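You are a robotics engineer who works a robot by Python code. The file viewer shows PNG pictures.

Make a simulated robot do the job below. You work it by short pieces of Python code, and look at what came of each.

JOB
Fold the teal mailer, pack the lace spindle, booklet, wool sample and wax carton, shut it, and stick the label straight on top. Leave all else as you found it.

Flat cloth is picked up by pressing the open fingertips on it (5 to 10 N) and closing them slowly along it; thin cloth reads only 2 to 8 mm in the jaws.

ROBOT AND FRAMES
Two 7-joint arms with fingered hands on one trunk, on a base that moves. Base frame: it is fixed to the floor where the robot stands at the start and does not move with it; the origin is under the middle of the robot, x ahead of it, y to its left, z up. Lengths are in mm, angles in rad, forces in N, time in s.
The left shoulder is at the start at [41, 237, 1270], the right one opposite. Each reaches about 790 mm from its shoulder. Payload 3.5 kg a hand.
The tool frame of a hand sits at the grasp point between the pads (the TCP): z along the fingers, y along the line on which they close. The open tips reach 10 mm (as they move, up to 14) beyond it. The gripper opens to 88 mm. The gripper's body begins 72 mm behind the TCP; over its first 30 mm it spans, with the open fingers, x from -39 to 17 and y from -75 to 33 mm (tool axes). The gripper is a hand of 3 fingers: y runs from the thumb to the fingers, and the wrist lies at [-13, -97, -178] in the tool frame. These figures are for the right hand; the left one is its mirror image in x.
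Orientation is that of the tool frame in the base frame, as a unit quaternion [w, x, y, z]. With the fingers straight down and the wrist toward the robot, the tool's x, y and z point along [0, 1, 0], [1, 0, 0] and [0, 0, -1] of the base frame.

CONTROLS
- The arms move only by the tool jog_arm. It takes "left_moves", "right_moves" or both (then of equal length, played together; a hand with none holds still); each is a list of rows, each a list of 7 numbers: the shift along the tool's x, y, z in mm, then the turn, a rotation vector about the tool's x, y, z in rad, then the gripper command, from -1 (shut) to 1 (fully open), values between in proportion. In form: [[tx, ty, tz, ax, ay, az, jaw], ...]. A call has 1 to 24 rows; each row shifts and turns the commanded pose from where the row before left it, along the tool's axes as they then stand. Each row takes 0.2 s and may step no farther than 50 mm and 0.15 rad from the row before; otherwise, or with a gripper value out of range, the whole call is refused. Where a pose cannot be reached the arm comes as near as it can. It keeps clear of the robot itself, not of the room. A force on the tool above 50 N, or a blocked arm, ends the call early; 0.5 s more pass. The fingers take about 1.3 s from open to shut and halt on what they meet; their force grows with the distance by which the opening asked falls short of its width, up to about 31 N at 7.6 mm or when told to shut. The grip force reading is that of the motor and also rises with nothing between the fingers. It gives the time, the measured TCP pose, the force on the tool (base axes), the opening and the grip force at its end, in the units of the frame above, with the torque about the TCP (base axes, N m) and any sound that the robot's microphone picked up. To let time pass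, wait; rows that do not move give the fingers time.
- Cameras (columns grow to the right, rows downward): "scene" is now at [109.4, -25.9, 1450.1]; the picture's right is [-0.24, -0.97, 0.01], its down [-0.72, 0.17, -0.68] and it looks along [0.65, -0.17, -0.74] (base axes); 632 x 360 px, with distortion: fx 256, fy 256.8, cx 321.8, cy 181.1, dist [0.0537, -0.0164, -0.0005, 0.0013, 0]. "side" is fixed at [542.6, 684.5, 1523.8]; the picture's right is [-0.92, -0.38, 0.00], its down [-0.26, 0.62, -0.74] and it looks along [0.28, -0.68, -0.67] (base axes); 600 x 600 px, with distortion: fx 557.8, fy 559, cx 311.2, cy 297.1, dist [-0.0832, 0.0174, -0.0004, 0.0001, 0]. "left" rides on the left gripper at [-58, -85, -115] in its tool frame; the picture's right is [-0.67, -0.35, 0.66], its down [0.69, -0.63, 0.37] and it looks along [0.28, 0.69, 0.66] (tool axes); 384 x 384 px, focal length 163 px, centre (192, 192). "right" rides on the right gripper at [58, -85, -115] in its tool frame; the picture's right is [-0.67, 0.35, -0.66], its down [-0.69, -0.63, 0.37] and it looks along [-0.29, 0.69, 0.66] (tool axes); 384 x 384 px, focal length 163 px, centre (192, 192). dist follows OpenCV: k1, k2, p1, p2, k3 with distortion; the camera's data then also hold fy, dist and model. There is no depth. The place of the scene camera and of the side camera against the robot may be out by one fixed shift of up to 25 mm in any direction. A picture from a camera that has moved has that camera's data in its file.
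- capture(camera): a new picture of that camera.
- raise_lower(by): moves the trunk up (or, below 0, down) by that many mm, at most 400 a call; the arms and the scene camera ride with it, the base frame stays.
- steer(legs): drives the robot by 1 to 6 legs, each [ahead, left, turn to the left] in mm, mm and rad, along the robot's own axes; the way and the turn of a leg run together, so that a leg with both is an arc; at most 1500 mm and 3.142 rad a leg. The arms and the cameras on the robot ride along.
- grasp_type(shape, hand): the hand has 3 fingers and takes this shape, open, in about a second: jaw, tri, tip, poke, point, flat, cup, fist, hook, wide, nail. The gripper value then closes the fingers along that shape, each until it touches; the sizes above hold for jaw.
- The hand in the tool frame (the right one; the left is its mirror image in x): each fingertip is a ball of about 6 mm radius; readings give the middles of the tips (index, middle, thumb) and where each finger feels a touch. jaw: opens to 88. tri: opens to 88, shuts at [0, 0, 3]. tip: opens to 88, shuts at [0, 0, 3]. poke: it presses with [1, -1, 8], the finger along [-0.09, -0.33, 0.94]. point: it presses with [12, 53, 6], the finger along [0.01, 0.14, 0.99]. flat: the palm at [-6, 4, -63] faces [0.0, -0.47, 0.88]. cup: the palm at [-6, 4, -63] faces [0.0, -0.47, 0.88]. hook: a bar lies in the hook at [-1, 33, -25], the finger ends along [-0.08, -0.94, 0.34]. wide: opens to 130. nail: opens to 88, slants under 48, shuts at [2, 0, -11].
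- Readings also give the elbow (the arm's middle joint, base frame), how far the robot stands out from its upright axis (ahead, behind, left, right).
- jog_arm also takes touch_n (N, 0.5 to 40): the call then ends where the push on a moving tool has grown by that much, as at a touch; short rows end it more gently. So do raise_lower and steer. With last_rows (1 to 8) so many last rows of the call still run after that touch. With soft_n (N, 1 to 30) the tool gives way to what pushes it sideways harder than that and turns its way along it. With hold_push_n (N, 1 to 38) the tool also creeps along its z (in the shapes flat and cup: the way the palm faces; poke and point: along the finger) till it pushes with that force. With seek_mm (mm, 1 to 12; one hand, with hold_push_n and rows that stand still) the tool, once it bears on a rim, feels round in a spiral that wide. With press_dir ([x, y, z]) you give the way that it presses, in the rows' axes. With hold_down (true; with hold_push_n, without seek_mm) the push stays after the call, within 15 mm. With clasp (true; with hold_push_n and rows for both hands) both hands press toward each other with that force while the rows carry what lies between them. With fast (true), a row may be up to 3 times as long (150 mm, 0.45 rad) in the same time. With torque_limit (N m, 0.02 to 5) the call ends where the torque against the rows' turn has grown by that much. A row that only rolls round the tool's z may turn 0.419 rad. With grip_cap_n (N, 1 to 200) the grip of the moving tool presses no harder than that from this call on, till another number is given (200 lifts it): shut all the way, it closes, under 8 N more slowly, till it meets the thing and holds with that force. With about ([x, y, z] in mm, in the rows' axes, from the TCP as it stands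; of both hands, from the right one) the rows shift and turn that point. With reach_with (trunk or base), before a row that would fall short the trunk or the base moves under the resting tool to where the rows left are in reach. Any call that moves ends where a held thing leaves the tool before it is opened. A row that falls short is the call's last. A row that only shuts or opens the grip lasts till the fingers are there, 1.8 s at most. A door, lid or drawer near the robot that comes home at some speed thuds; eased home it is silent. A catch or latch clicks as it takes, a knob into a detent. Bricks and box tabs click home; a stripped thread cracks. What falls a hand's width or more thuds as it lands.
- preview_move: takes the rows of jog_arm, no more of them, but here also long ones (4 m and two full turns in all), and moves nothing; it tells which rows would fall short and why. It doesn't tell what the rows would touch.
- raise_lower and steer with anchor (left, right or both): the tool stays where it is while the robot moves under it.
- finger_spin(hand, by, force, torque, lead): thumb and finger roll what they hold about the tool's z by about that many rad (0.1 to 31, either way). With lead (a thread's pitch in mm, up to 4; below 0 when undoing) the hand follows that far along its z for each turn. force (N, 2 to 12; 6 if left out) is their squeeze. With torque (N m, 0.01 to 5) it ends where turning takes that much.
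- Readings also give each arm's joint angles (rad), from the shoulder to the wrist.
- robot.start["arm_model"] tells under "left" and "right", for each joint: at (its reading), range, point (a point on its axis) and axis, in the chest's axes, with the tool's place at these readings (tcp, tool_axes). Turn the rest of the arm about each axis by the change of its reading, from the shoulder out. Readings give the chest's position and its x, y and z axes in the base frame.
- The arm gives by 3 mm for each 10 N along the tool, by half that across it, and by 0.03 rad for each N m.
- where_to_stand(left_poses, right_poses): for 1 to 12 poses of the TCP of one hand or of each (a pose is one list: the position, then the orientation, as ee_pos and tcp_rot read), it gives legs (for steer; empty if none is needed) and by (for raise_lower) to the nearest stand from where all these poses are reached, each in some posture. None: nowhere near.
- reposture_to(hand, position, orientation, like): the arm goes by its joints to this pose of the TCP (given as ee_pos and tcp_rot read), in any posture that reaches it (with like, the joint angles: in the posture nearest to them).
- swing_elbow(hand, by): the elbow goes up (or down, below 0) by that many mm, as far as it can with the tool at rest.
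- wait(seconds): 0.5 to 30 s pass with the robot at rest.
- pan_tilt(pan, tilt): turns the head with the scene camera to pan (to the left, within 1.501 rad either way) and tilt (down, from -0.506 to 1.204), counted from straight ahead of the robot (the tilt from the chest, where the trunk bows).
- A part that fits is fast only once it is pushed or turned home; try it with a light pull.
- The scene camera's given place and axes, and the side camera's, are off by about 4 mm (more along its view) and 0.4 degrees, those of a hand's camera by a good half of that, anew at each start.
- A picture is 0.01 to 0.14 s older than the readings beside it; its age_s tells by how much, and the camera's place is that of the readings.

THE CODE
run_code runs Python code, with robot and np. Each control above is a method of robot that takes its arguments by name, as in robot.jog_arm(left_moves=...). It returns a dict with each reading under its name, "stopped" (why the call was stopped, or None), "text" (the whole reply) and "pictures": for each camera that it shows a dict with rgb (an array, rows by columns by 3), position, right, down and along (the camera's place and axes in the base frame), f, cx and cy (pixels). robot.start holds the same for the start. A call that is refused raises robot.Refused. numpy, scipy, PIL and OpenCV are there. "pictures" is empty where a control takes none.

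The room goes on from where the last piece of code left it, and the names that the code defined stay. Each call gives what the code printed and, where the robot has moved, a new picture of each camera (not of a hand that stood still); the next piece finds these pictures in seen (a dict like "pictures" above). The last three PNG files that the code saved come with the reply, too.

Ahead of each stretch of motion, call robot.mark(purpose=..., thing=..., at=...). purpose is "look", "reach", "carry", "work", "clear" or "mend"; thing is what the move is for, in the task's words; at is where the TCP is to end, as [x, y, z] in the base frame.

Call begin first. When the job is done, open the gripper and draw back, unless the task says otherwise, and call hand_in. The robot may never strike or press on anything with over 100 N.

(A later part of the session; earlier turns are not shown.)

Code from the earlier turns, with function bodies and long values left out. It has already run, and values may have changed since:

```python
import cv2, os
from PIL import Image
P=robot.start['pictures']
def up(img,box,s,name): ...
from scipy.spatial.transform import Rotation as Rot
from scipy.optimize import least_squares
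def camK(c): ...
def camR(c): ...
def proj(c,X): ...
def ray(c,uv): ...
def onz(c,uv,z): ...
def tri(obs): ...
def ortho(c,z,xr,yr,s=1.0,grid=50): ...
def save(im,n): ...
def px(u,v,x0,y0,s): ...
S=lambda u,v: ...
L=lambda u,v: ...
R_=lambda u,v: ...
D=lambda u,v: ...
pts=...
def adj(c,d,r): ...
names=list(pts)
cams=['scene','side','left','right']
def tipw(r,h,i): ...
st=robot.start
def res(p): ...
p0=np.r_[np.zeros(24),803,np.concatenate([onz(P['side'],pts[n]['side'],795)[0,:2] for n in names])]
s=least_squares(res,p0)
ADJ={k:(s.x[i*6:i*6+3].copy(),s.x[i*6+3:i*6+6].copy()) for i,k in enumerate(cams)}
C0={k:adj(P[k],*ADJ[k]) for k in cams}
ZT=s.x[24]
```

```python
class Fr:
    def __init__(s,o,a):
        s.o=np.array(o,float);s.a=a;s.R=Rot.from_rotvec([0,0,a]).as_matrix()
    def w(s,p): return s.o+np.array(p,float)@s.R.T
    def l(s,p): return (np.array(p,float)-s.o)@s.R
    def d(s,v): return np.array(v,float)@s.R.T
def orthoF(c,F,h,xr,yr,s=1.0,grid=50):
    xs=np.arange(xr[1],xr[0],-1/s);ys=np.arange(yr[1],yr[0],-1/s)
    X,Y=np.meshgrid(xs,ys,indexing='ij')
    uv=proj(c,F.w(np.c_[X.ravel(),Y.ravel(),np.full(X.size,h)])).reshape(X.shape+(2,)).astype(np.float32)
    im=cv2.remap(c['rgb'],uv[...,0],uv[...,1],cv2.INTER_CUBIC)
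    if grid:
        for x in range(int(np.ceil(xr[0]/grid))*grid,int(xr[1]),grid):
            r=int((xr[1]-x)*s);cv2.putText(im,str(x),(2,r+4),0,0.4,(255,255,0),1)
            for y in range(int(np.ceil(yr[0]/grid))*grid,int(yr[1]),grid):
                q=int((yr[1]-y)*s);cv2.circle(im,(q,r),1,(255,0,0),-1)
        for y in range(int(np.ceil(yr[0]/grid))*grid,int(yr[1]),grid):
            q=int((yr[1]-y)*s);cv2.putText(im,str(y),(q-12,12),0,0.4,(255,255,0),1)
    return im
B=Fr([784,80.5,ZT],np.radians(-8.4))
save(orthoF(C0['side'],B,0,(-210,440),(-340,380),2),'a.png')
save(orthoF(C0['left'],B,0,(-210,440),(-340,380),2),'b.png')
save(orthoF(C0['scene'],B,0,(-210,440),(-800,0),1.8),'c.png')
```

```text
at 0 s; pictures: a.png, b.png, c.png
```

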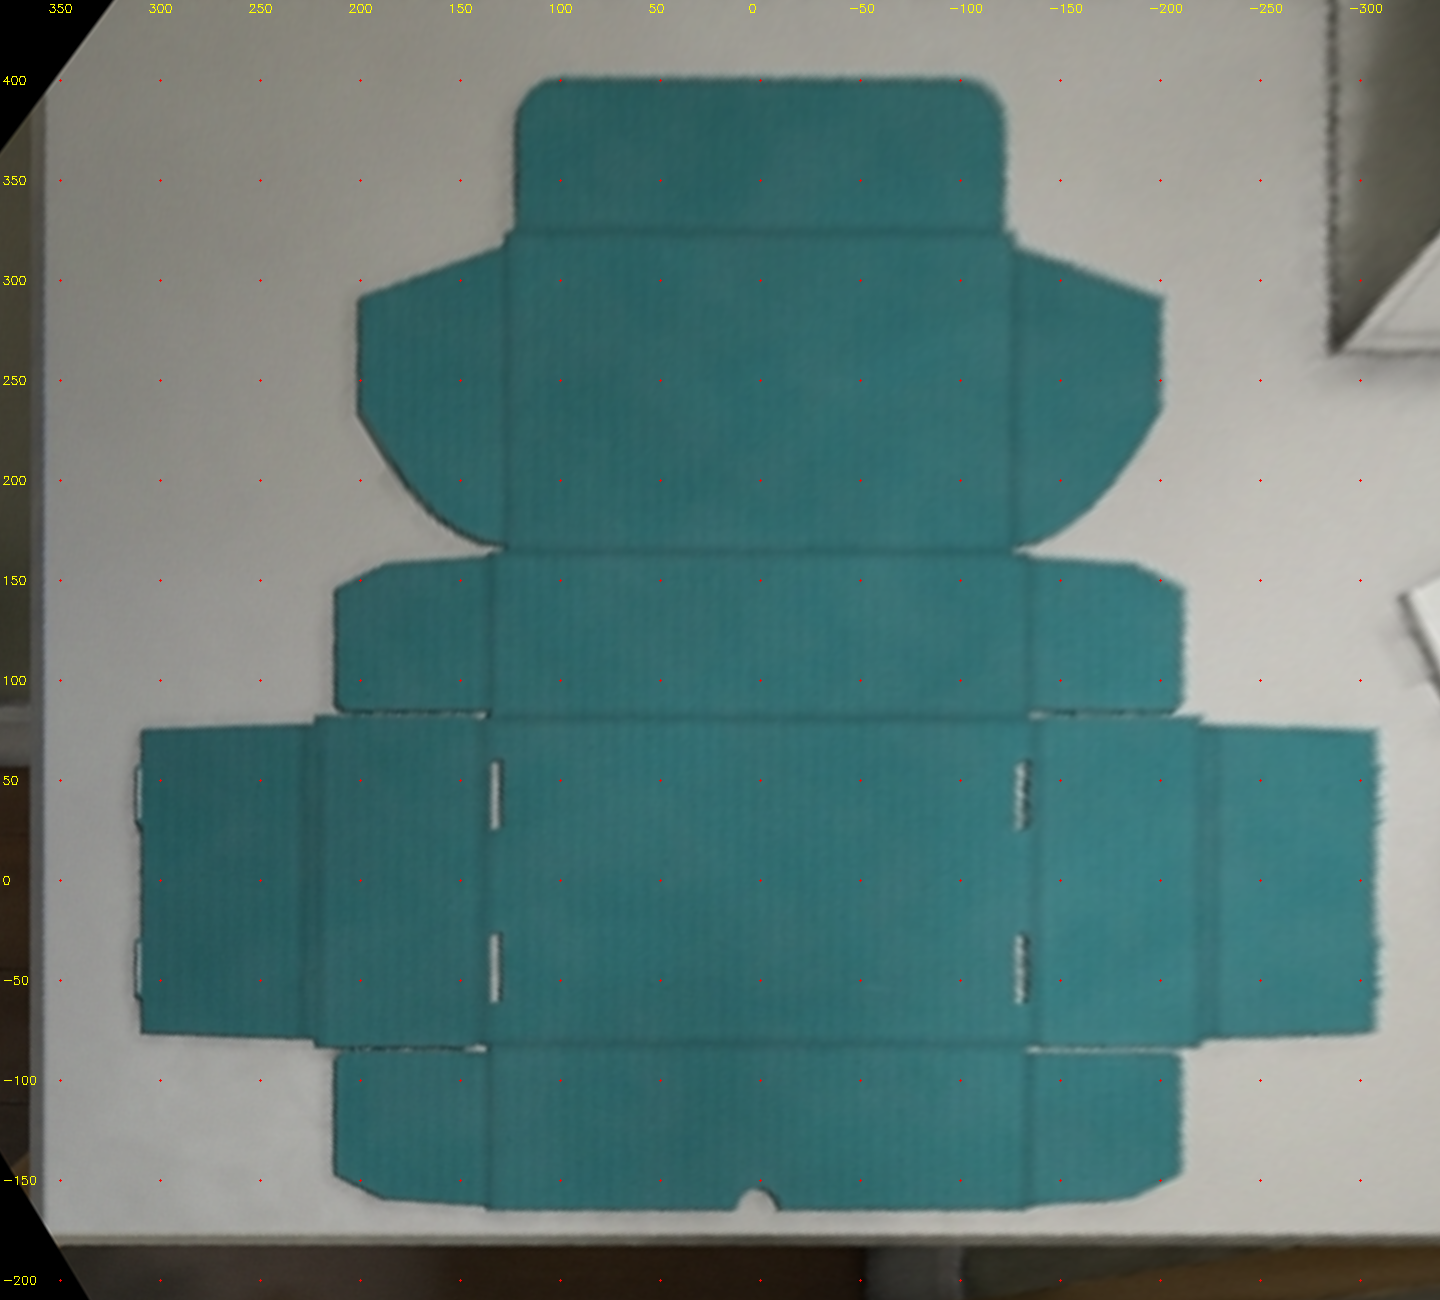

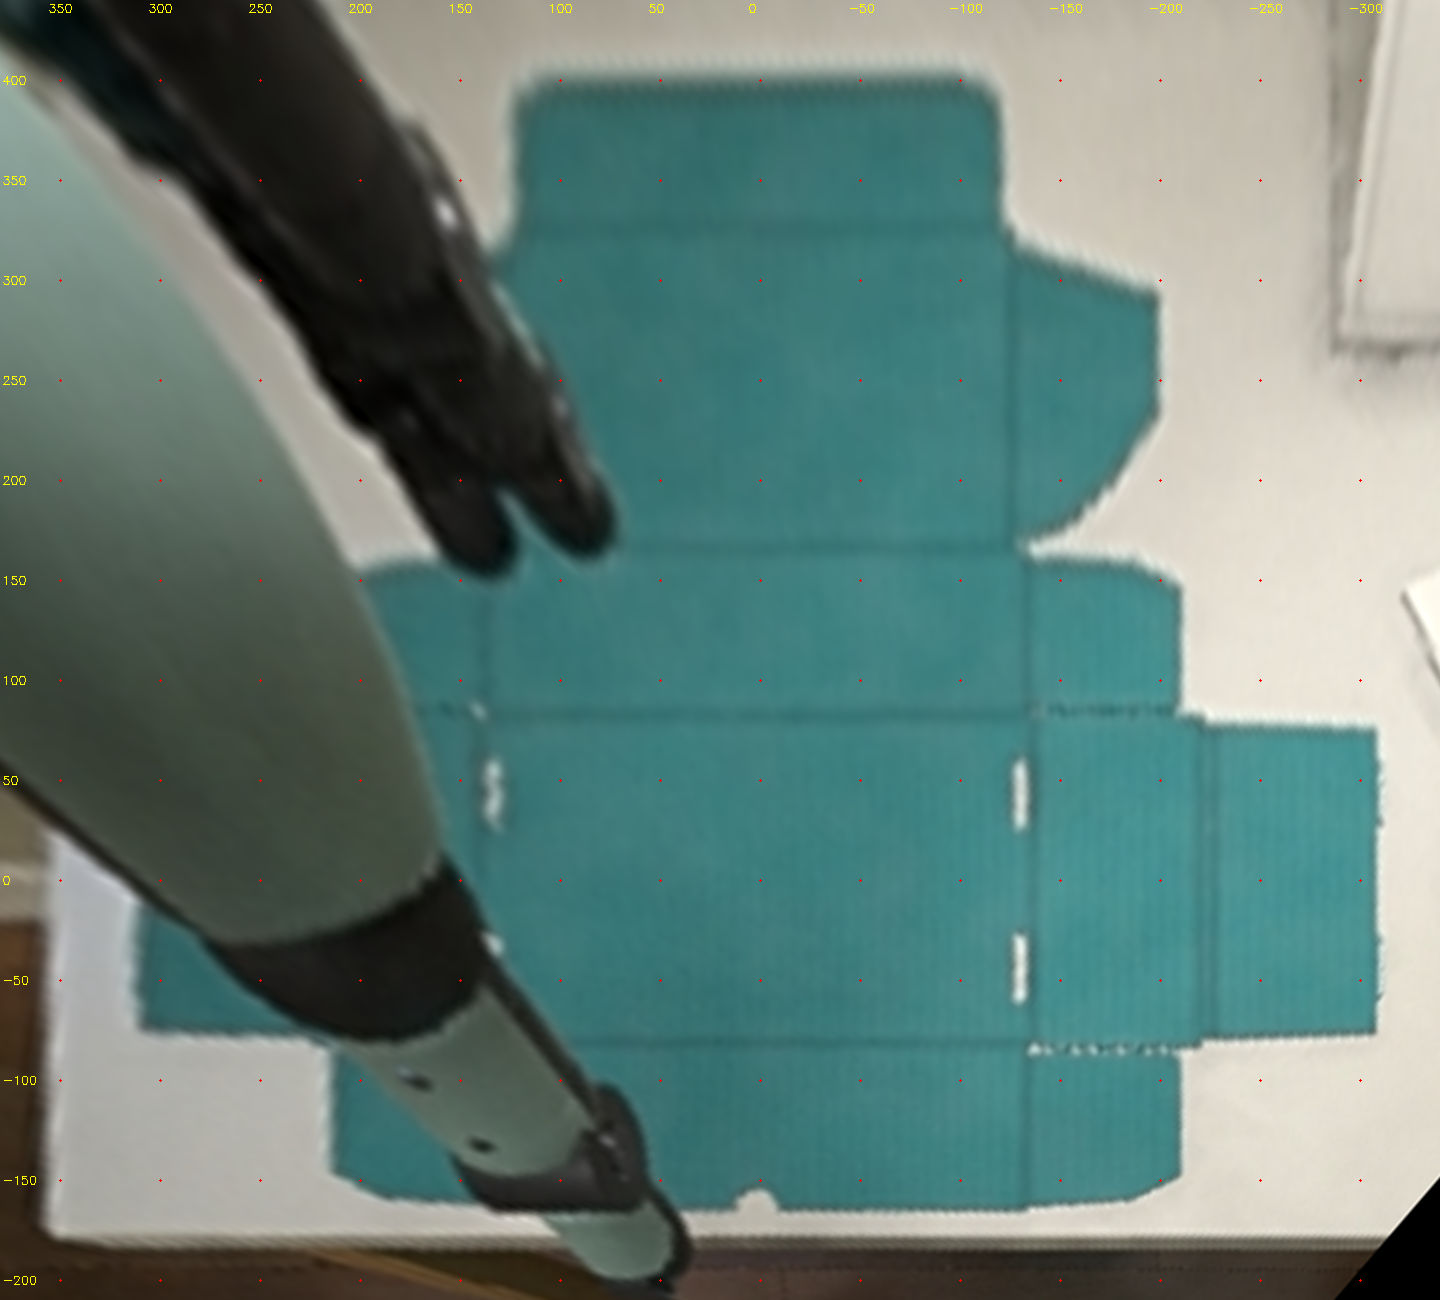

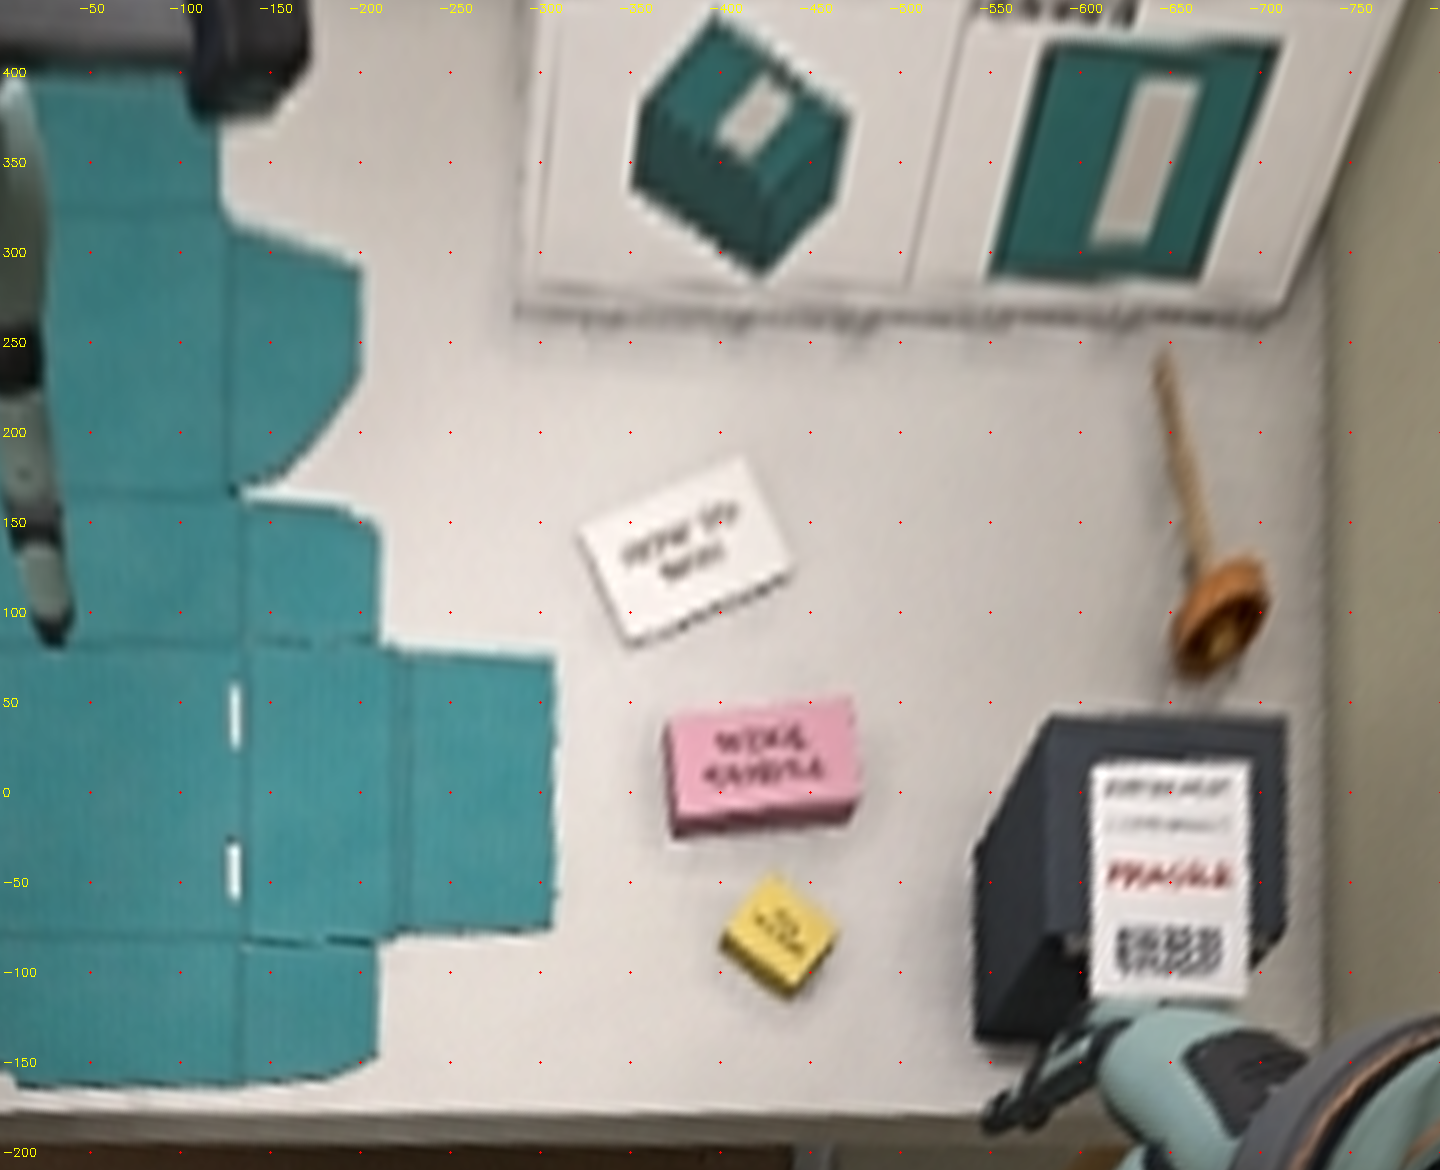

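```python
B=Fr(B.w([0,0.75,0]),B.a)
def q2R(q): return Rot.from_quat([q[1],q[2],q[3],q[0]]).as_matrix()
def R2q(R):
    q=Rot.from_matrix(R).as_quat();return [float(q[3]),float(q[0]),float(q[1]),float(q[2])]
def planeview(c,o,ex,ey,xr,yr,s,grid=20):
    xs=np.arange(xr[0],xr[1],1/s);ys=np.arange(yr[0],yr[1],1/s)
    X,Y=np.meshgrid(xs,ys)
    W=np.array(o)+X.ravel()[:,None]*np.array(ex)+Y.ravel()[:,None]*np.array(ey)
    uv=proj(c,W).reshape(X.shape+(2,)).astype(np.float32)
    im=cv2.remap(c['rgb'],uv[...,0],uv[...,1],cv2.INTER_CUBIC)
    for x in range(int(np.ceil(xr[0]/grid))*grid,int(xr[1]),grid):
        q=int((x-xr[0])*s);cv2.putText(im,str(x),(q-10,12),0,0.4,(255,255,0),1)
        for y in range(int(np.ceil(yr[0]/grid))*grid,int(yr[1]),grid):
            r=int((y-yr[0])*s);cv2.circle(im,(q,r),1,(255,0,0),-1)
    for y in range(int(np.ceil(yr[0]/grid))*grid,int(yr[1]),grid):
        r=int((y-yr[0])*s);cv2.putText(im,str(y),(2,r+4),0,0.4,(255,255,0),1)
    return im
Rl=q2R(st['left_tcp_rot'])
save(planeview(C0['side'],st['left_ee_pos'],-Rl[:,1],Rl[:,2],(-90,170),(-240,30),4),'a.png')
up(P['scene']['rgb'],(400,170,540,270),8,'b.png')
up(P['left']['rgb'],(0,130,260,330),5,'c.png')
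for h in('left','right'):
    Rm=q2R(st[h+'_tcp_rot'])
print(st['text'])
r=robot.where_to_stand(left_poses=[list(B.w([0,60,5]))+R2q(B.R@np.array([[0,1,0],[1,0,0],[0,0,-1.]])),list(B.w([300,150,5]))+R2q(B.R@np.array([[0,1,0],[1,0,0],[0,0,-1.]]))],right_poses=[list(B.w([300,-150,5]))+R2q(B.R@np.array([[0,1,0],[1,0,0],[0,0,-1.]]))])
print(r)
```

```text
t: 0.0
left_ee_pos: [561.7, 5.1, 1123.0]
left_tcp_rot: [-0.001, 0.707, 0.707, 0.0]
left_contact_force: [0.1, -0.1, 0.4]
left_torque: [-0.02, -0.01, -0.02]
left_grip_width: 87.8
left_finger_force: 0.0
left_shape: jaw
left_fingertips: [[-4.9, 48.7, 1.5], [9.3, 50.2, 2.2], [-0.5, -50.3, 1.3]]
left_joint angles: [1.19, 0.241, -0.586, 1.468, 1.187, -2.192, 1.641]
left_elbow: [325.6, 229.9, 1163.1]
right_ee_pos: [339.4, -310.8, 1021.5]
right_tcp_rot: [0.0, 0.707, 0.707, -0.001]
right_contact_force: [-0.9, -0.8, 0.4]
right_torque: [0.05, -0.02, -0.01]
right_grip_width: 87.6
right_finger_force: 0.1
right_shape: jaw
right_fingertips: [[5.6, 48.8, 1.2], [-8.6, 50.3, 2.8], [-0.4, -50.6, 0.7]]
right_joint angles: [-0.007, 0.728, 0.129, 2.503, 1.349, -2.091, 1.211]
right_elbow: [37.8, -443.8, 1036.0]
trunk travel left (down, up): [-335.0, 120.0]
robot x, y, heading: [-1.7, -1.9, 0.003]
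stands out: [625.0, 230.0, 307.0, 521.0]
chest position: [-15.7, -2.6, 1258.5]
chest axes: [[0.9991, 0.0, -0.0417], [0.0, 1.0, 0.0012], [0.0417, -0.0012, 0.9991]]
head pan, tilt: [-0.244, 0.787]
{'stopped': None, 'text': 'legs: [[450.0, 150.0, 0.0]]\nby: -200.0', 'legs': [[450.0, 150.0, 0.0]], 'by': -200.0, 'pictures': {}}
at 0 s; pictures: scene, side, a.png, b.png, c.png
```

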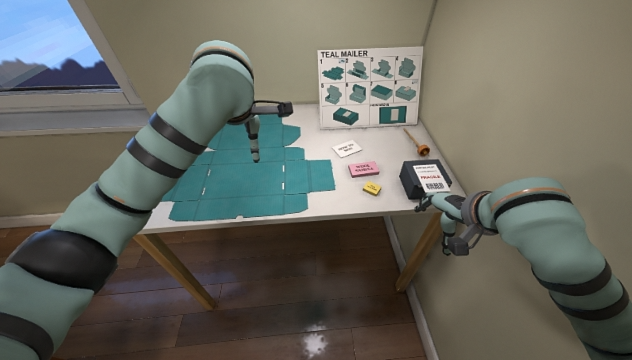

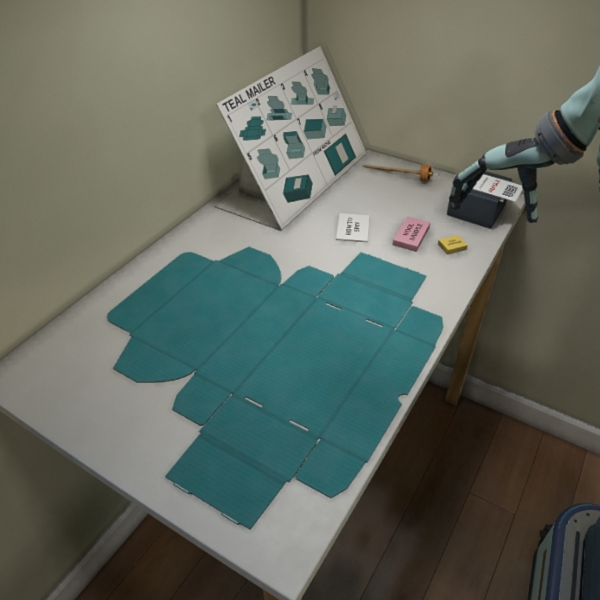

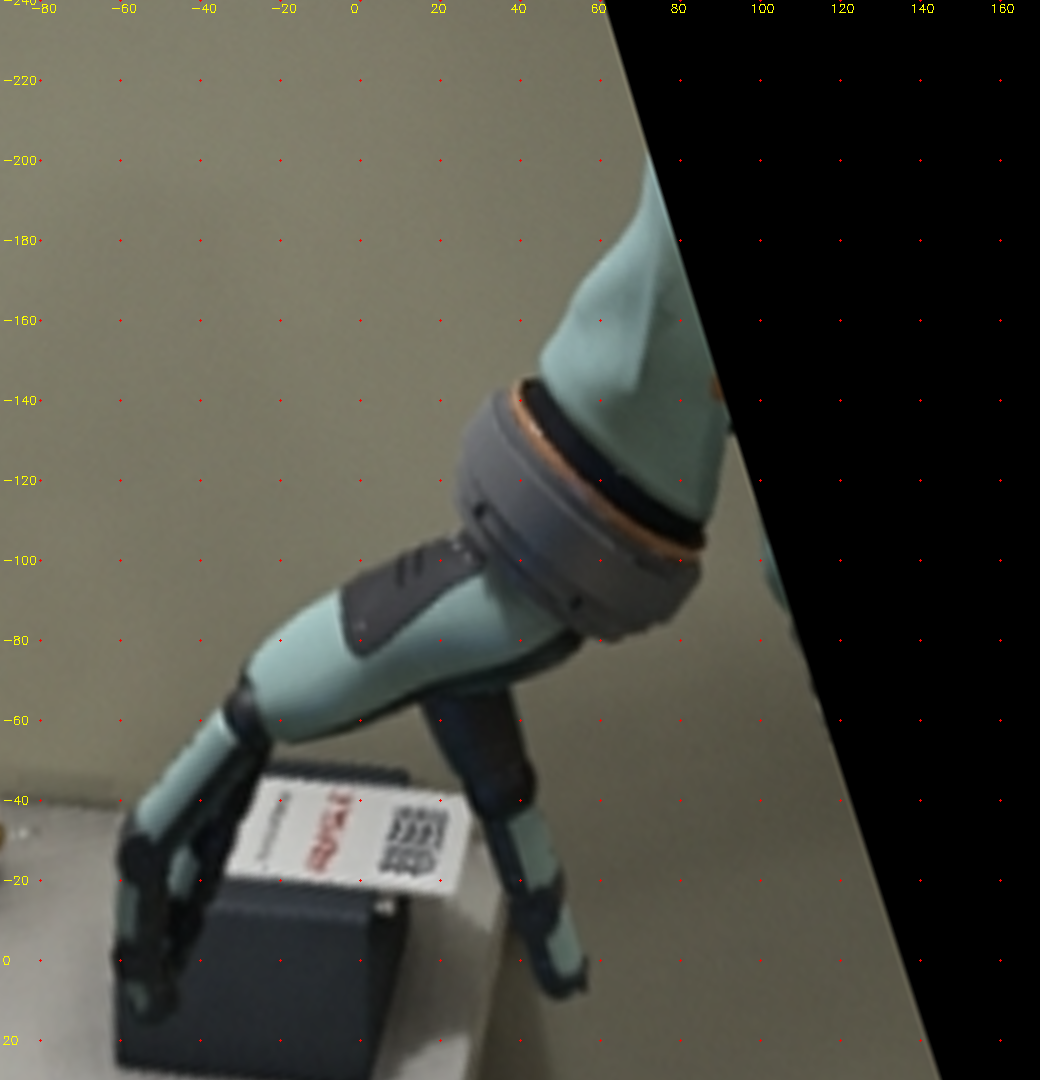

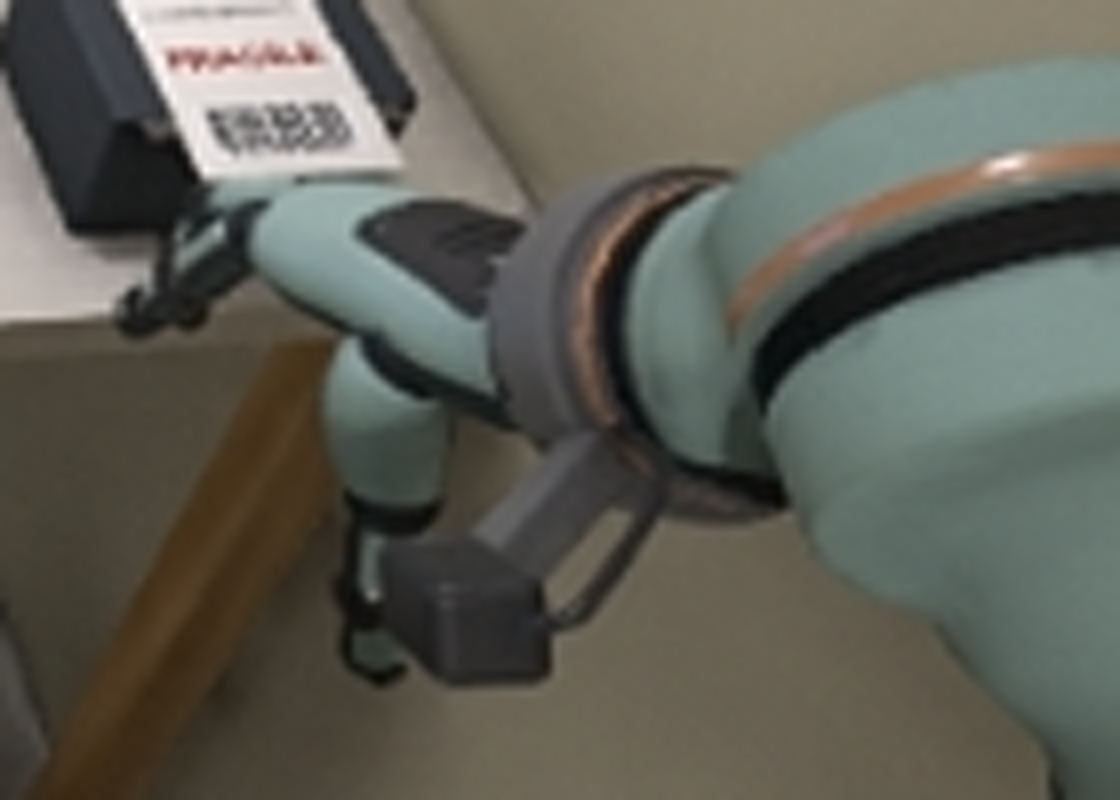

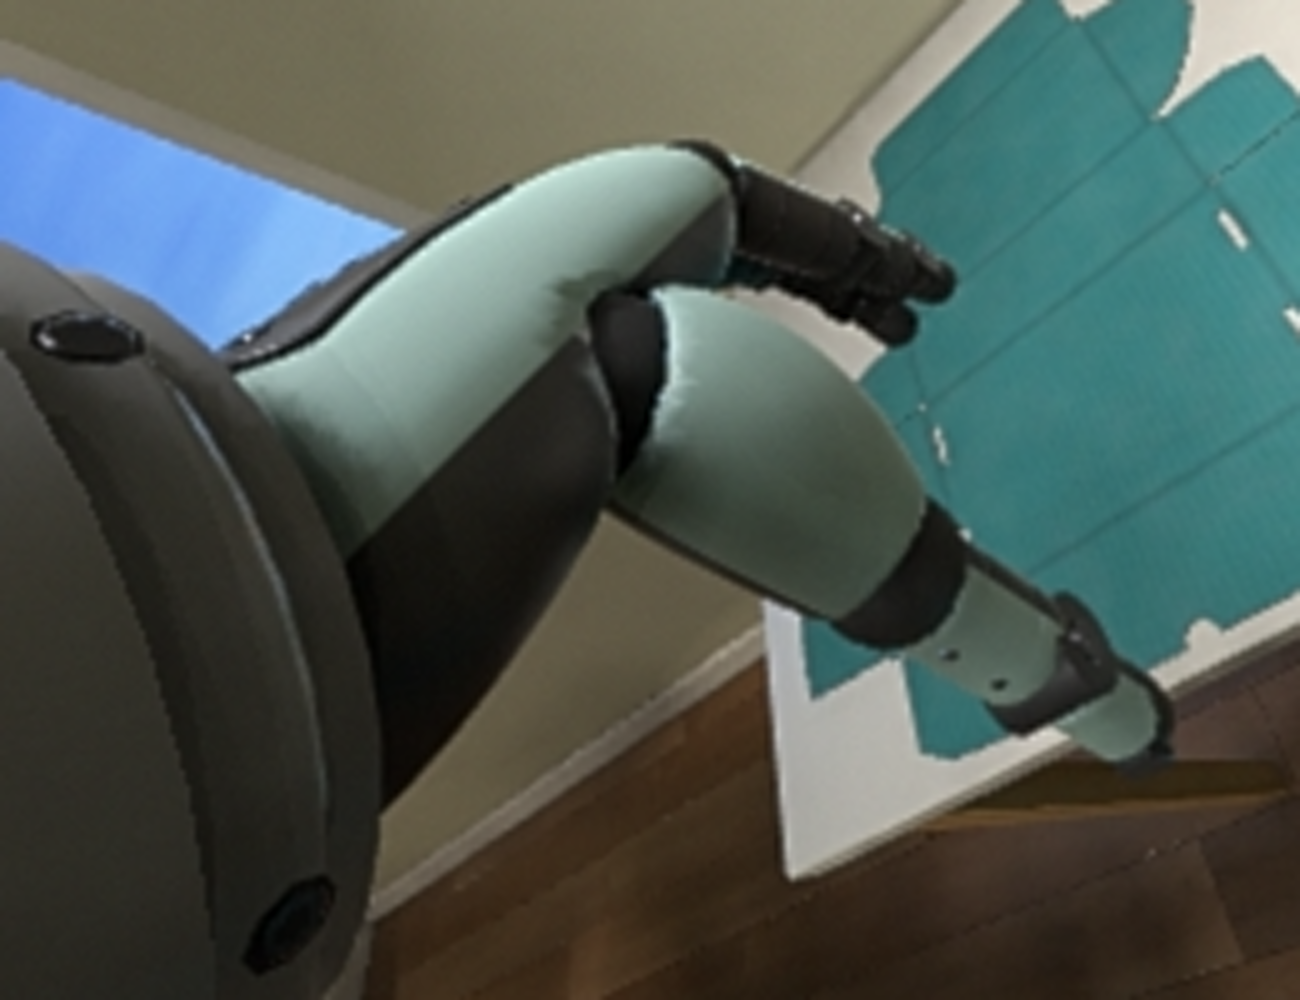

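```python
AM=st['arm_model']
def fk(h,q):
    m=AM[h];R=np.eye(3);t=np.zeros(3);pts=[];axs=[]
    for i in range(7):
        p=np.array(m['point'][i]);a=np.array(m['axis'][i]);a=a/np.linalg.norm(a)
        pts.append(R@p+t);axs.append(R@a)
        Ri=Rot.from_rotvec(a*(q[i]-m['at'][i])).as_matrix()
        t=R@(p-Ri@p)+t;R=R@Ri
    return R@np.array(m['tcp'])+t,R@np.array(m['tool_axes']).T,np.array(pts),np.array(axs)
def ik(h,p,Rt,q0,ch,it=60):
    cp,cR=ch;pl=cR.T@(np.array(p)-cp);Rl=cR.T@Rt
    q=np.array(q0,float);lo,hi=np.array(AM[h]['range']).T
    for k in range(it):
        x,Rx,pts,axs=fk(h,q)
        e=np.r_[(pl-x)/300,Rot.from_matrix(Rl@Rx.T).as_rotvec()]
        if np.linalg.norm(e)<1e-3:break
        J=np.vstack([np.cross(axs,x-pts).T/300,axs.T])
        for _ in range(3):
            dq=J.T@np.linalg.solve(J@J.T+1e-3*np.eye(6),e)
            blk=((q<=lo+0.031)&(dq<0))|((q>=hi-0.031)&(dq>0))
            if not blk.any():break
            J[:,blk]=0
        dq*=min(1,0.3/max(np.abs(dq).max(),1e-9))
        q=np.clip(q+dq,lo+0.03,hi-0.03)
    return q,np.linalg.norm(e[:3])*300,np.linalg.norm(e[3:]),cp+pts@cR.T
def chest(r): return np.array(r['chest position']),np.array(r['chest axes']).T
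for h in('left','right'):
    x,Rx,pts,axs=fk(h,st[h+'_joint angles']);cp,cR=chest(st)
    print(cp+cR@x,st[h+'_ee_pos']);print(cp+pts@cR.T)
    print('tool-frame',(pts-x)@Rx, (axs@Rx)*100)
R0=np.array([[0,1,0],[1,0,0],[0,0,-1.]])
def ori(yaw,tilt=0,roll=0,F=None):
    # yaw: heading of tool y (deg, in box frame); tilt>0: fingers swing toward tool y (wrist goes down); roll about heading
    F=F or B
    return F.R@Rot.from_euler('z',yaw,degrees=True).as_matrix()@Rot.from_euler('x',roll,degrees=True).as_matrix()@Rot.from_euler('y',-tilt,degrees=True).as_matrix()@R0
def pose(p,R): return [float(a) for a in p]+R2q(R)
for nm,lp,rp in [('front',[pose(B.w([-20,60,8]),ori(-70))],[pose(B.w([-140,-50,5]),ori(0,15)),pose(B.w([-40,-50,80]),ori(0,15))]),
                 ('side',[pose(B.w([0,0,8]),ori(-70))],[pose(B.w([0,-290,5]),ori(90,15)),pose(B.w([0,-100,170]),ori(90,15))]),
                 ('ear',[pose(B.w([40,0,8]),ori(-50))],[pose(B.w([120,-190,5]),ori(80,15))]),
                 ('dust',[pose(B.w([40,0,8]),ori(-50))],[pose(B.w([250,-180,5]),ori(70,15))])]:
    r=robot.where_to_stand(left_poses=lp,right_poses=rp);print(nm,r['text'].replace('\n',' '), B.l([r['legs'][0][0],r['legs'][0][1],0]) if r['legs'] else None)
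```

```text
[ 559.     6.4 1123.6] [561.7, 5.1, 1123.0]
[[  21.7  171.9 1258. ]
 [  40.7  235.6 1269.2]
 [ 123.   240.4 1232.4]
 [ 323.9  229.6 1162.9]
 [ 385.2  164.8 1198. ]
 [ 461.9   19.  1301.3]
 [ 495.    19.1 1257.4]]
tool-frame [[ 165.9 -537.  -135.2]
 [ 229.5 -518.  -146.4]
 [ 234.3 -435.7 -109.4]
 [ 223.4 -234.9  -39.7]
 [ 158.6 -173.5  -74.7]
 [  12.6  -96.9 -177.9]
 [  12.7  -63.8 -134. ]] [[-95.5  -1.3  29.5]
 [-27.5  40.7 -87.1]
 [ -5.3 -91.1 -40.9]
 [-64.8 -28.1  70.8]
 [ 75.  -39.4  53. ]
 [  6.1 -99.1  12. ]
 [ -0.  -60.2 -79.9]]
[ 336.7 -310.  1022.8] [339.4, -310.8, 1021.5]
[[  21.7 -174.1 1258. ]
 [  21.6 -241.5 1258.1]
 [  18.4 -301.7 1190.7]
 [  39.5 -444.7 1034.7]
 [ 118.8 -414.9 1079.7]
 [ 239.6 -322.4 1200.6]
 [ 272.7 -322.5 1156.7]]
tool-frame [[ 135.7 -314.8 -235.6]
 [  68.3 -314.9 -235.5]
 [   8.2 -318.2 -168.1]
 [-134.7 -297.2  -11.9]
 [-105.  -217.9  -56.9]
 [ -12.6  -96.9 -177.9]
 [ -12.7  -63.9 -133.9]] [[-95.6   1.2 -29.4]
 [  0.2 -99.9  -4.7]
 [-66.5  -3.7  74.6]
 [-74.1  -9.9 -66.5]
 [ 47.5  62.2 -62.2]
 [-30.5  94.8  -8.8]
 [  0.   60.2  79.9]]
front legs: [[225.0, 75.0, 0.0]] by: -200.0 [-552.2  -87.9 -802.5]
side legs: [[225.0, 75.0, 0.0]] by: -200.0 [-552.2  -87.9 -802.5]
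ear legs: [[300.0, 0.0, 0.0]] by: -200.0 [-467.  -151.1 -802.5]
dust legs: [[375.0, 0.0, 0.0]] by: -300.0 [-392.9 -140.1 -802.5]
at 0 s; pictures: scene, side
```

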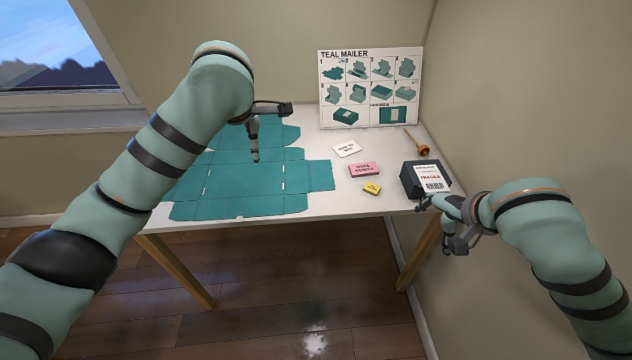

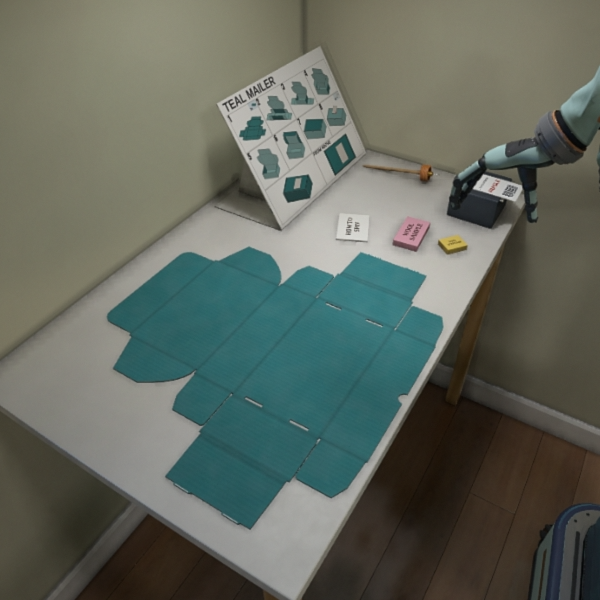

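```python
def standch(u,v,dz,yaw=0,pitch=2.4):
    Rr=B.R@Rot.from_euler('z',yaw,degrees=True).as_matrix()
    p=B.w([u,v,0]);p=p+Rr@np.array([-14,0,0]);p[2]=1258.5+dz
    return p,Rr@Rot.from_euler('y',pitch,degrees=True).as_matrix()
rng=np.random.default_rng(0)
def bestik(h,p,R,ch,n=6,q0=None):
    lo,hi=np.array(AM[h]['range']).T;best=None
    seeds=[st['left_joint angles'],st['right_joint angles']] if q0 is None else [q0]
    seeds+= [np.array(seeds[0])+rng.normal(0,.5,7) for _ in range(n-2)]
    for s_ in seeds:
        q,ep,er,pts=ik(h,p,R,np.clip(s_,lo+.05,hi-.05),ch)
        sc=ep+er*300
        if best is None or sc<best[0]-0.5: best=(sc,q,pts)
        if sc<1:break
    return best
tests=[('L hold front','left',[-20,60,8],ori(-70)),('L hold back','left',[50,20,8],ori(-50)),('L hold R side','left',[0,-60,8],ori(-70)),
('R front','right',[-140,-50,5],ori(0,15)),('R front30','right',[-140,-50,5],ori(30,15)),('R front up','right',[-40,-50,80],ori(0,15)),
('R side','right',[0,-290,5],ori(90,15)),('R side up','right',[0,-100,170],ori(90,15)),('R side pinch','right',[0,-130,25],ori(90,0)),
('R ear','right',[120,-190,5],ori(80,15)),('R dust','right',[250,-180,5],ori(70,15)),('R lid top','right',[60,-50,330],ori(30,30)),('R lid behind','right',[130,-100,120],ori(45,0))]
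for (u,dz) in [(-480,-150),(-430,-100),(-430,-200),(-380,-100),(-380,-200)]:
    ch=standch(u,0,dz);print('stand',u,dz)
    for nm,h,p,R in tests:
        sc,q,pts=bestik(h,B.w(p),R,ch,4)
        print('  %-14s err %5.1f'%(nm,sc),np.round(q*57.3),'elbow',B.l(pts[3]))
```

```text
stand -480 -150
  L hold front   err   0.0 [ 41.  31. -36.  98.  87. -86.   5.] elbow [-238.3  352.9  117.4]
  L hold back    err   0.0 [ 50.  23. -41.  84.  72. -79.  22.] elbow [-201.9  303.5  137.3]
  L hold R side  err   0.1 [ 53.  15. -45.  81.  79. -80.   9.] elbow [-194.2  259.6  137.3]
  R front        err   0.3 [  30.   27.  -66.  133.   32. -131.  120.] elbow [-294.2 -336.4   65.8]
  R front30      err   0.0 [ 23.  38. -55. 137.  28. -86.  73.] elbow [-330.6 -398.1   78.8]
  R front up     err   0.1 [  42.   25.  -49.  124.   47. -128.  108.] elbow [-235.6 -316.7  104.7]
  R side         err   0.2 [  35.   46.  -17.   67.  137. -108.  -50.] elbow [-274.6 -431.4  150.6]
  R side up      err   0.0 [  51.   35.  -18.   91.  127. -105.  -10.] elbow [-203.6 -366.1  176.2]
  R side pinch   err   0.2 [  44.   35.  -28.   86.  111. -101.  -21.] elbow [-229.3 -369.   141.2]
  R ear          err   0.1 [ 58.  28. -22.  34. 121. -94. -57.] elbow [-176.3 -320.9  191. ]
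  R dust         err  98.6 [ 67.  18.  10.  21.  82. -87. -58.] elbow [-141.3 -263.9  261.4]
  R lid top      err   0.1 [ 64.  31. -19. 110.  69. -98.  58.] elbow [-164.  -324.9  224.5]
  R lid behind   err   0.0 [ 62.  27. -27.  71.  84. -92.  16.] elbow [-167.2 -307.9  202.6]
stand -430 -100
  L hold front   err   0.0 [ 33.  33. -41. 105.  79. -79.   5.] elbow [-225.4  372.   144.7]
  L hold back    err   0.1 [ 42.  26. -46.  92.  64. -74.  26.] elbow [-183.3  324.1  158.1]
  L hold R side  err   0.0 [ 46.  18. -51.  89.  71. -74.  12.] elbow [-171.3  278.7  157.1]
  R front        err   0.1 [  25.   28.  -78.  131.   20. -128.  126.] elbow [-274.4 -345.7  102.9]
  R front30      err   0.3 [ 18.  41. -66. 136.  11. -81.  79.] elbow [-312.5 -411.   123.9]
  R front up     err   0.0 [  35.   26.  -58.  128.   37. -126.  113.] elbow [-219.9 -330.2  130. ]
  R side         err   0.0 [ 24.  49. -19.  76. 135. -99. -56.] elbow [-272.6 -448.7  179.7]
  R side up      err   0.0 [ 40.  38. -20. 104. 122. -98. -12.] elbow [-195.9 -391.   189.8]
  R side pinch   err   0.2 [ 34.  38. -32.  96. 105. -92. -23.] elbow [-220.2 -390.9  165. ]
  R ear          err   0.0 [ 45.  33. -27.  53. 122. -85. -56.] elbow [-174.6 -361.   191. ]
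  R dust         err  59.8 [ 58.  17.   5.  27.  88. -83. -61.] elbow [-104.  -268.4  267.2]
  R lid top      err   0.4 [  55.   32.  -22.  124.   66. -101.   65.] elbow [-138.8 -343.9  233.3]
  R lid behind   err   0.0 [ 51.  30. -30.  86.  81. -89.  22.] elbow [-150.4 -338.7  209.5]
stand -430 -200
  L hold front   err   0.0 [ 39.  32. -31. 114.  91. -99.  20.] elbow [-198.1  362.4   63. ]
  L hold back    err   0.0 [ 48.  25. -37. 101.  75. -94.  36.] elbow [-161.1  317.8   81. ]
  L hold R side  err   0.2 [ 51.  17. -42.  98.  81. -93.  24.] elbow [-149.6  270.4   81.5]
  R front        err   0.4 [ -19.  -12.  -51.  142.  -16. -100.   45.] elbow [-487.4 -154.6  -23.9]
  R front30      err  29.1 [-21. -21. -31. 142.  21. -98.   2.] elbow [-481.9 -113.9   -9.8]
  R front up     err   0.0 [  41.   17.  -44.  135.   69. -162.  127.] elbow [-189.1 -281.9   41.2]
  R side         err   0.0 [  26.   52.   -9.   87.  141. -109.  -37.] elbow [-268.2 -462.8  101.3]
  R side up      err   0.1 [  51.   38.  -13.  104.  132. -110.    5.] elbow [-157.6 -377.8  131.1]
  R side pinch   err   0.4 [  41.   39.  -24.  103.  116. -108.   -6.] elbow [-194.9 -391.7   91.6]
  R ear          err   0.3 [ 47.  38. -20.  68. 122. -94. -37.] elbow [-171.7 -381.4  112.1]
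  R dust         err  29.9 [ 71.  32. -54.  27. 143. -75. -58.] elbow [ -92.4 -269.9  209.2]
  R lid top      err   0.1 [  70.   28.  -14.  116.   80. -117.   70.] elbow [-102.  -306.7  197.2]
  R lid behind   err   0.1 [  60.   30.  -23.   87.   90. -106.   32.] elbow [-124.6 -327.8  149.7]
stand -380 -100
  L hold front   err   0.4 [ 27.  35. -42. 116.  74. -81.  11.] elbow [-204.5  386.1  133. ]
  L hold back    err   0.0 [ 37.  27. -47. 104.  60. -79.  34.] elbow [-158.3  339.8  141.6]
  L hold R side  err   0.0 [ 41.  19. -53. 101.  66. -79.  21.] elbow [-141.8  292.   139.6]
  R front        err   0.0 [  23.   27.  -86.  135.   20. -139.  135.] elbow [-240.5 -341.3   93.9]
  R front30      err   0.2 [  5.  38. -66. 141.   3. -81.  72.] elbow [-328.8 -404.3  103.8]
  R front up     err   0.2 [  32.   25.  -64.  136.   39. -138.  123.] elbow [-186.1 -328.5  117.9]
  R side         err   0.0 [ 14.  52. -15.  89. 134. -95. -55.] elbow [-270.8 -468.8  177.2]
  R side up      err   0.0 [ 34.  40. -18. 116. 120. -97.  -6.] elbow [-173.7 -405.8  174.6]
  R side pinch   err   0.1 [ 27.  40. -31. 108. 103. -92. -18.] elbow [-203.5 -409.8  154. ]
  R ear          err   0.0 [ 35.  39. -27.  73. 120. -80. -49.] elbow [-169.5 -400.1  173.3]
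  R dust         err   9.4 [ 59.  18.   4.  23.  92. -85. -64.] elbow [ -53.4 -272.1  270.4]
  R lid top      err   0.0 [  53.   31.  -21.  134.   70. -112.   74.] elbow [ -92.9 -340.7  223.3]
  R lid behind   err   0.0 [ 45.  33. -29. 100.  80. -94.  31.] elbow [-124.4 -359.   189.9]
stand -380 -200
  L hold front   err   0.0 [  33.   32.  -32.  125.   90. -103.   27.] elbow [-171.4  370.7   47.2]
  L hold back    err   0.3 [  42.   26.  -37.  112.   74. -100.   44.] elbow [-131.   327.9   62.2]
  L hold R side  err   0.1 [ 47.  17. -44. 109.  79. -99.  33.] elbow [-116.2  276.8   62.4]
  R front        err  21.5 [-56. -21. -63. 142. -39. -63.  20.] elbow [-555.1  -77.8   82.8]
  R front30      err  63.2 [-39. -21. -43. 142.   8. -81.  -8.] elbow [-500.8  -99.8   25.7]
  R front up     err   0.0 [  18.   -7.  -41.  142.   27. -150.   83.] elbow [-259.  -176.   -25.1]
  R side         err   0.0 [  16.   55.   -4.   99.  141. -106.  -35.] elbow [-264.4 -478.7   93.8]
  R side up      err   0.0 [  46.   39.  -10.  116.  132. -110.   13.] elbow [-125.7 -389.7  114.5]
  R side pinch   err   0.1 [  34.   41.  -22.  115.  116. -109.    0.] elbow [-172.4 -406.9   76.8]
  R ear          err   0.0 [ 37.  42. -19.  84. 121. -91. -31.] elbow [-160.8 -412.    93.5]
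  R dust         err   0.0 [ 60.  30. -20.  41. 114. -87. -45.] elbow [ -73.  -325.3  151.4]
  R lid top      err   0.0 [  70.   27.  -12.  126.   89. -131.   84.] elbow [ -51.3 -302.3  195.7]
  R lid behind   err   0.3 [  54.   32.  -22.  102.   94. -112.   42.] elbow [ -91.3 -346.1  130.5]
at 0 s; pictures: none, as the robot has not moved
```

```python
LAST=dict(st)
def upd(r):
    for k,v in r.items():
        if k!='pictures': LAST[k]=v
    return r
def cur(h): return np.array(LAST[h+'_ee_pos'],float),q2R(LAST[h+'_tcp_rot'])
def show(r,hs=('left','right')):
    print('t',r.get('t'),'stopped',r.get('stopped'))
    known=('t:','left_','right_','trunk travel','robot x','stands out','chest ','head pan')
    for ln in r['text'].split('\n'):
        if not ln.startswith(known): print('  >>',ln)
    for h in hs:
        if h+'_ee_pos' in r:
            print(' ',h,'B',B.l(r[h+'_ee_pos']),'F',np.array(r[h+'_contact_force'])@B.R,'w',r[h+'_grip_width'],'gf',r[h+'_finger_force'],'elb',B.l(r[h+'_elbow']),'q',np.round(np.array(r[h+'_joint angles'])*57.3))
            for k in r:
                if k.startswith(h) and ('touch' in k or 'feel' in k or 'mean' in k): print('    ',k,r[k])
def leg_to(x,y,th):
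    x0,y0,t0=LAST['robot x, y, heading'];d=np.array([x-x0,y-y0]);c,s_=np.cos(t0),np.sin(t0)
    d=np.array([c*d[0]+s_*d[1],-s_*d[0]+c*d[1]]);a=th-t0
    if abs(a)>1e-3:
        V=np.array([[np.sin(a)/a,-(1-np.cos(a))/a],[(1-np.cos(a))/a,np.sin(a)/a]]);d=np.linalg.solve(V,d)
    return [float(d[0]),float(d[1]),float(a)]
robot.mark(purpose='reach',thing='teal mailer',at=[float(a) for a in B.w([-10,35,8])])
r=upd(robot.raise_lower(by=-100));print(r['chest position'],r['chest axes'],r['stands out'])
g=B.w([-420,0,0])
r=upd(robot.steer(legs=[leg_to(g[0],g[1],B.a)]));show(r)
r=upd(robot.pan_tilt(pan=0,tilt=0.92));print(r['text'])
```

```text
[-8.9, 0.1, 1235.8] [[0.9982, 0.0002, -0.0592], [-0.0002, 1.0, -0.0002], [0.0592, 0.0003, 0.9982]] [627.0, 230.0, 305.0, 569.0]
t 4.2 stopped None
  >> the right forearm leant on something, up to 10 N
  >> stops so far: 1
  left B [147.1   7.4 291.3] F [ 0.4 -0.1  0.3] w 87.8 gf 0.0 elb [-93.  225.1 324.2] q [  67.   12.  -31.   85.   66. -128.   93.]
  right B [ -72.4 -306.7  190.7] F [1.  0.6 0.5] w 87.8 gf 0.0 elb [-374.8 -490.6  260.1] q [  -2.   56.    2.  144.   74. -106.   74.]
t: 5.3
left_ee_pos: [930.4, 66.8, 1093.8]
left_tcp_rot: [-0.001, 0.756, 0.655, 0.0]
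left_contact_force: [0.5, 0.0, -0.7]
left_torque: [-0.05, -0.02, -0.04]
left_grip_width: 87.8
left_finger_force: 0.0
left_shape: jaw
left_fingertips: [[-4.9, 48.7, 1.5], [9.3, 50.2, 2.2], [-0.5, -50.3, 1.3]]
left_joint angles: [1.169, 0.202, -0.539, 1.485, 1.147, -2.234, 1.628]
left_elbow: [725.0, 317.5, 1126.7]
right_ee_pos: [667.4, -211.8, 993.2]
right_tcp_rot: [-0.002, 0.757, 0.653, 0.0]
right_contact_force: [0.5, 0.1, 0.5]
right_torque: [0.0, 0.03, 0.03]
right_grip_width: 87.8
right_finger_force: 0.2
right_shape: jaw
right_fingertips: [[5.6, 48.8, 1.2], [-8.6, 50.3, 2.8], [-0.4, -50.6, 0.7]]
right_joint angles: [-0.035, 0.977, 0.042, 2.51, 1.288, -1.843, 1.295]
right_elbow: [342.5, -345.7, 1065.9]
trunk travel left (down, up): [-311.0, 144.0]
robot x, y, heading: [374.9, 141.4, -0.147]
stands out: [626.0, 253.0, 303.0, 570.0]
chest position: [363.6, 143.3, 1235.0]
chest axes: [[0.988, -0.143, -0.0584], [0.1433, 0.9897, 0.0013], [0.0576, -0.0097, 0.9983]]
head pan, tilt: [-0.002, 0.922]
stops so far: 1
at 5 s; pictures: scene, right, left, side
```

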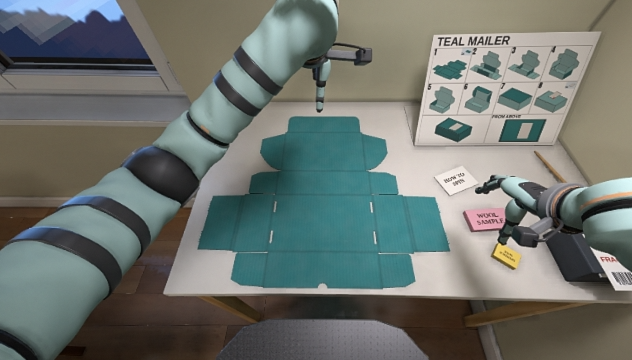

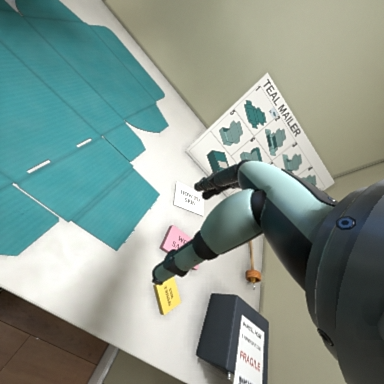

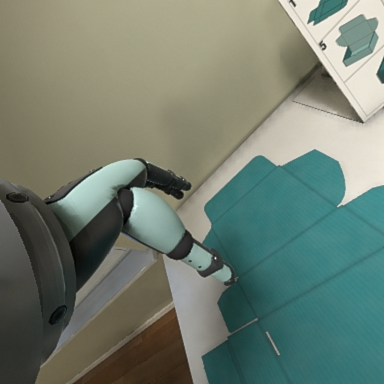

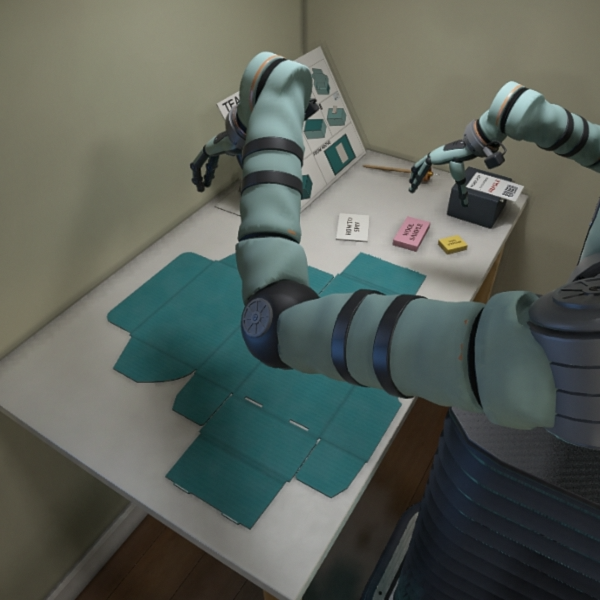

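```python
def cam(name,c=None):
    c=c or seen[name]
    if name=='side': return adj(c,*ADJ['side'])
    if name=='scene': return adj(c,*ADJ['scene'])
    return c
save(orthoF(cam('scene'),B,0,(-260,440),(-380,380),1.6),'a.png')
save(orthoF(cam('right'),B,0,(-260,440),(-760,200),1.4),'b.png')
up(seen['scene']['rgb'],(405,25,610,155),6,'c.png')
for z in (850,900,950,1000,1050):
    print(z,B.l(onz(cam('scene'),[(250,322),(385,321),(224,340),(320,319)],z))[:,:2].ravel(),B.l(onz(cam('side'),[(450,408),(490,470)],z))[:,:2].ravel())
for k in seen: print(k,seen[k]['position'],seen[k]['along'])
```

```text
850 [-235.3  142.4 -232.3 -121.  -264.2  186.1 -230.2    6. ] [-241.5   17.6 -327.1   88.5]
900 [-240.1  130.2 -237.4 -110.2 -266.5  170.1 -235.5    5.6] [-247.3   57.  -326.6  122.8]
950 [-244.9  117.9 -242.5  -99.5 -268.8  154.  -240.7    5.3] [-253.1   96.5 -326.2  157.1]
1000 [-249.8  105.7 -247.5  -88.8 -271.1  138.  -246.     4.9] [-258.9  135.9 -325.7  191.3]
1050 [-254.6   93.5 -252.6  -78.1 -273.4  121.9 -251.3    4.6] [-264.7  175.4 -325.2  225.6]
scene [ 483.1  125.6 1411.8] [ 0.6 -0.1 -0.8]
right [ 592.1 -141.2 1108.4] [ 0.6 -0.4 -0.7]
left [ 838.    22.1 1209.2] [ 0.7  0.2 -0.7]
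side [ 542.6  684.5 1523.8] [ 0.3 -0.7 -0.7]
at 5 s; pictures: a.png, b.png, c.png
```

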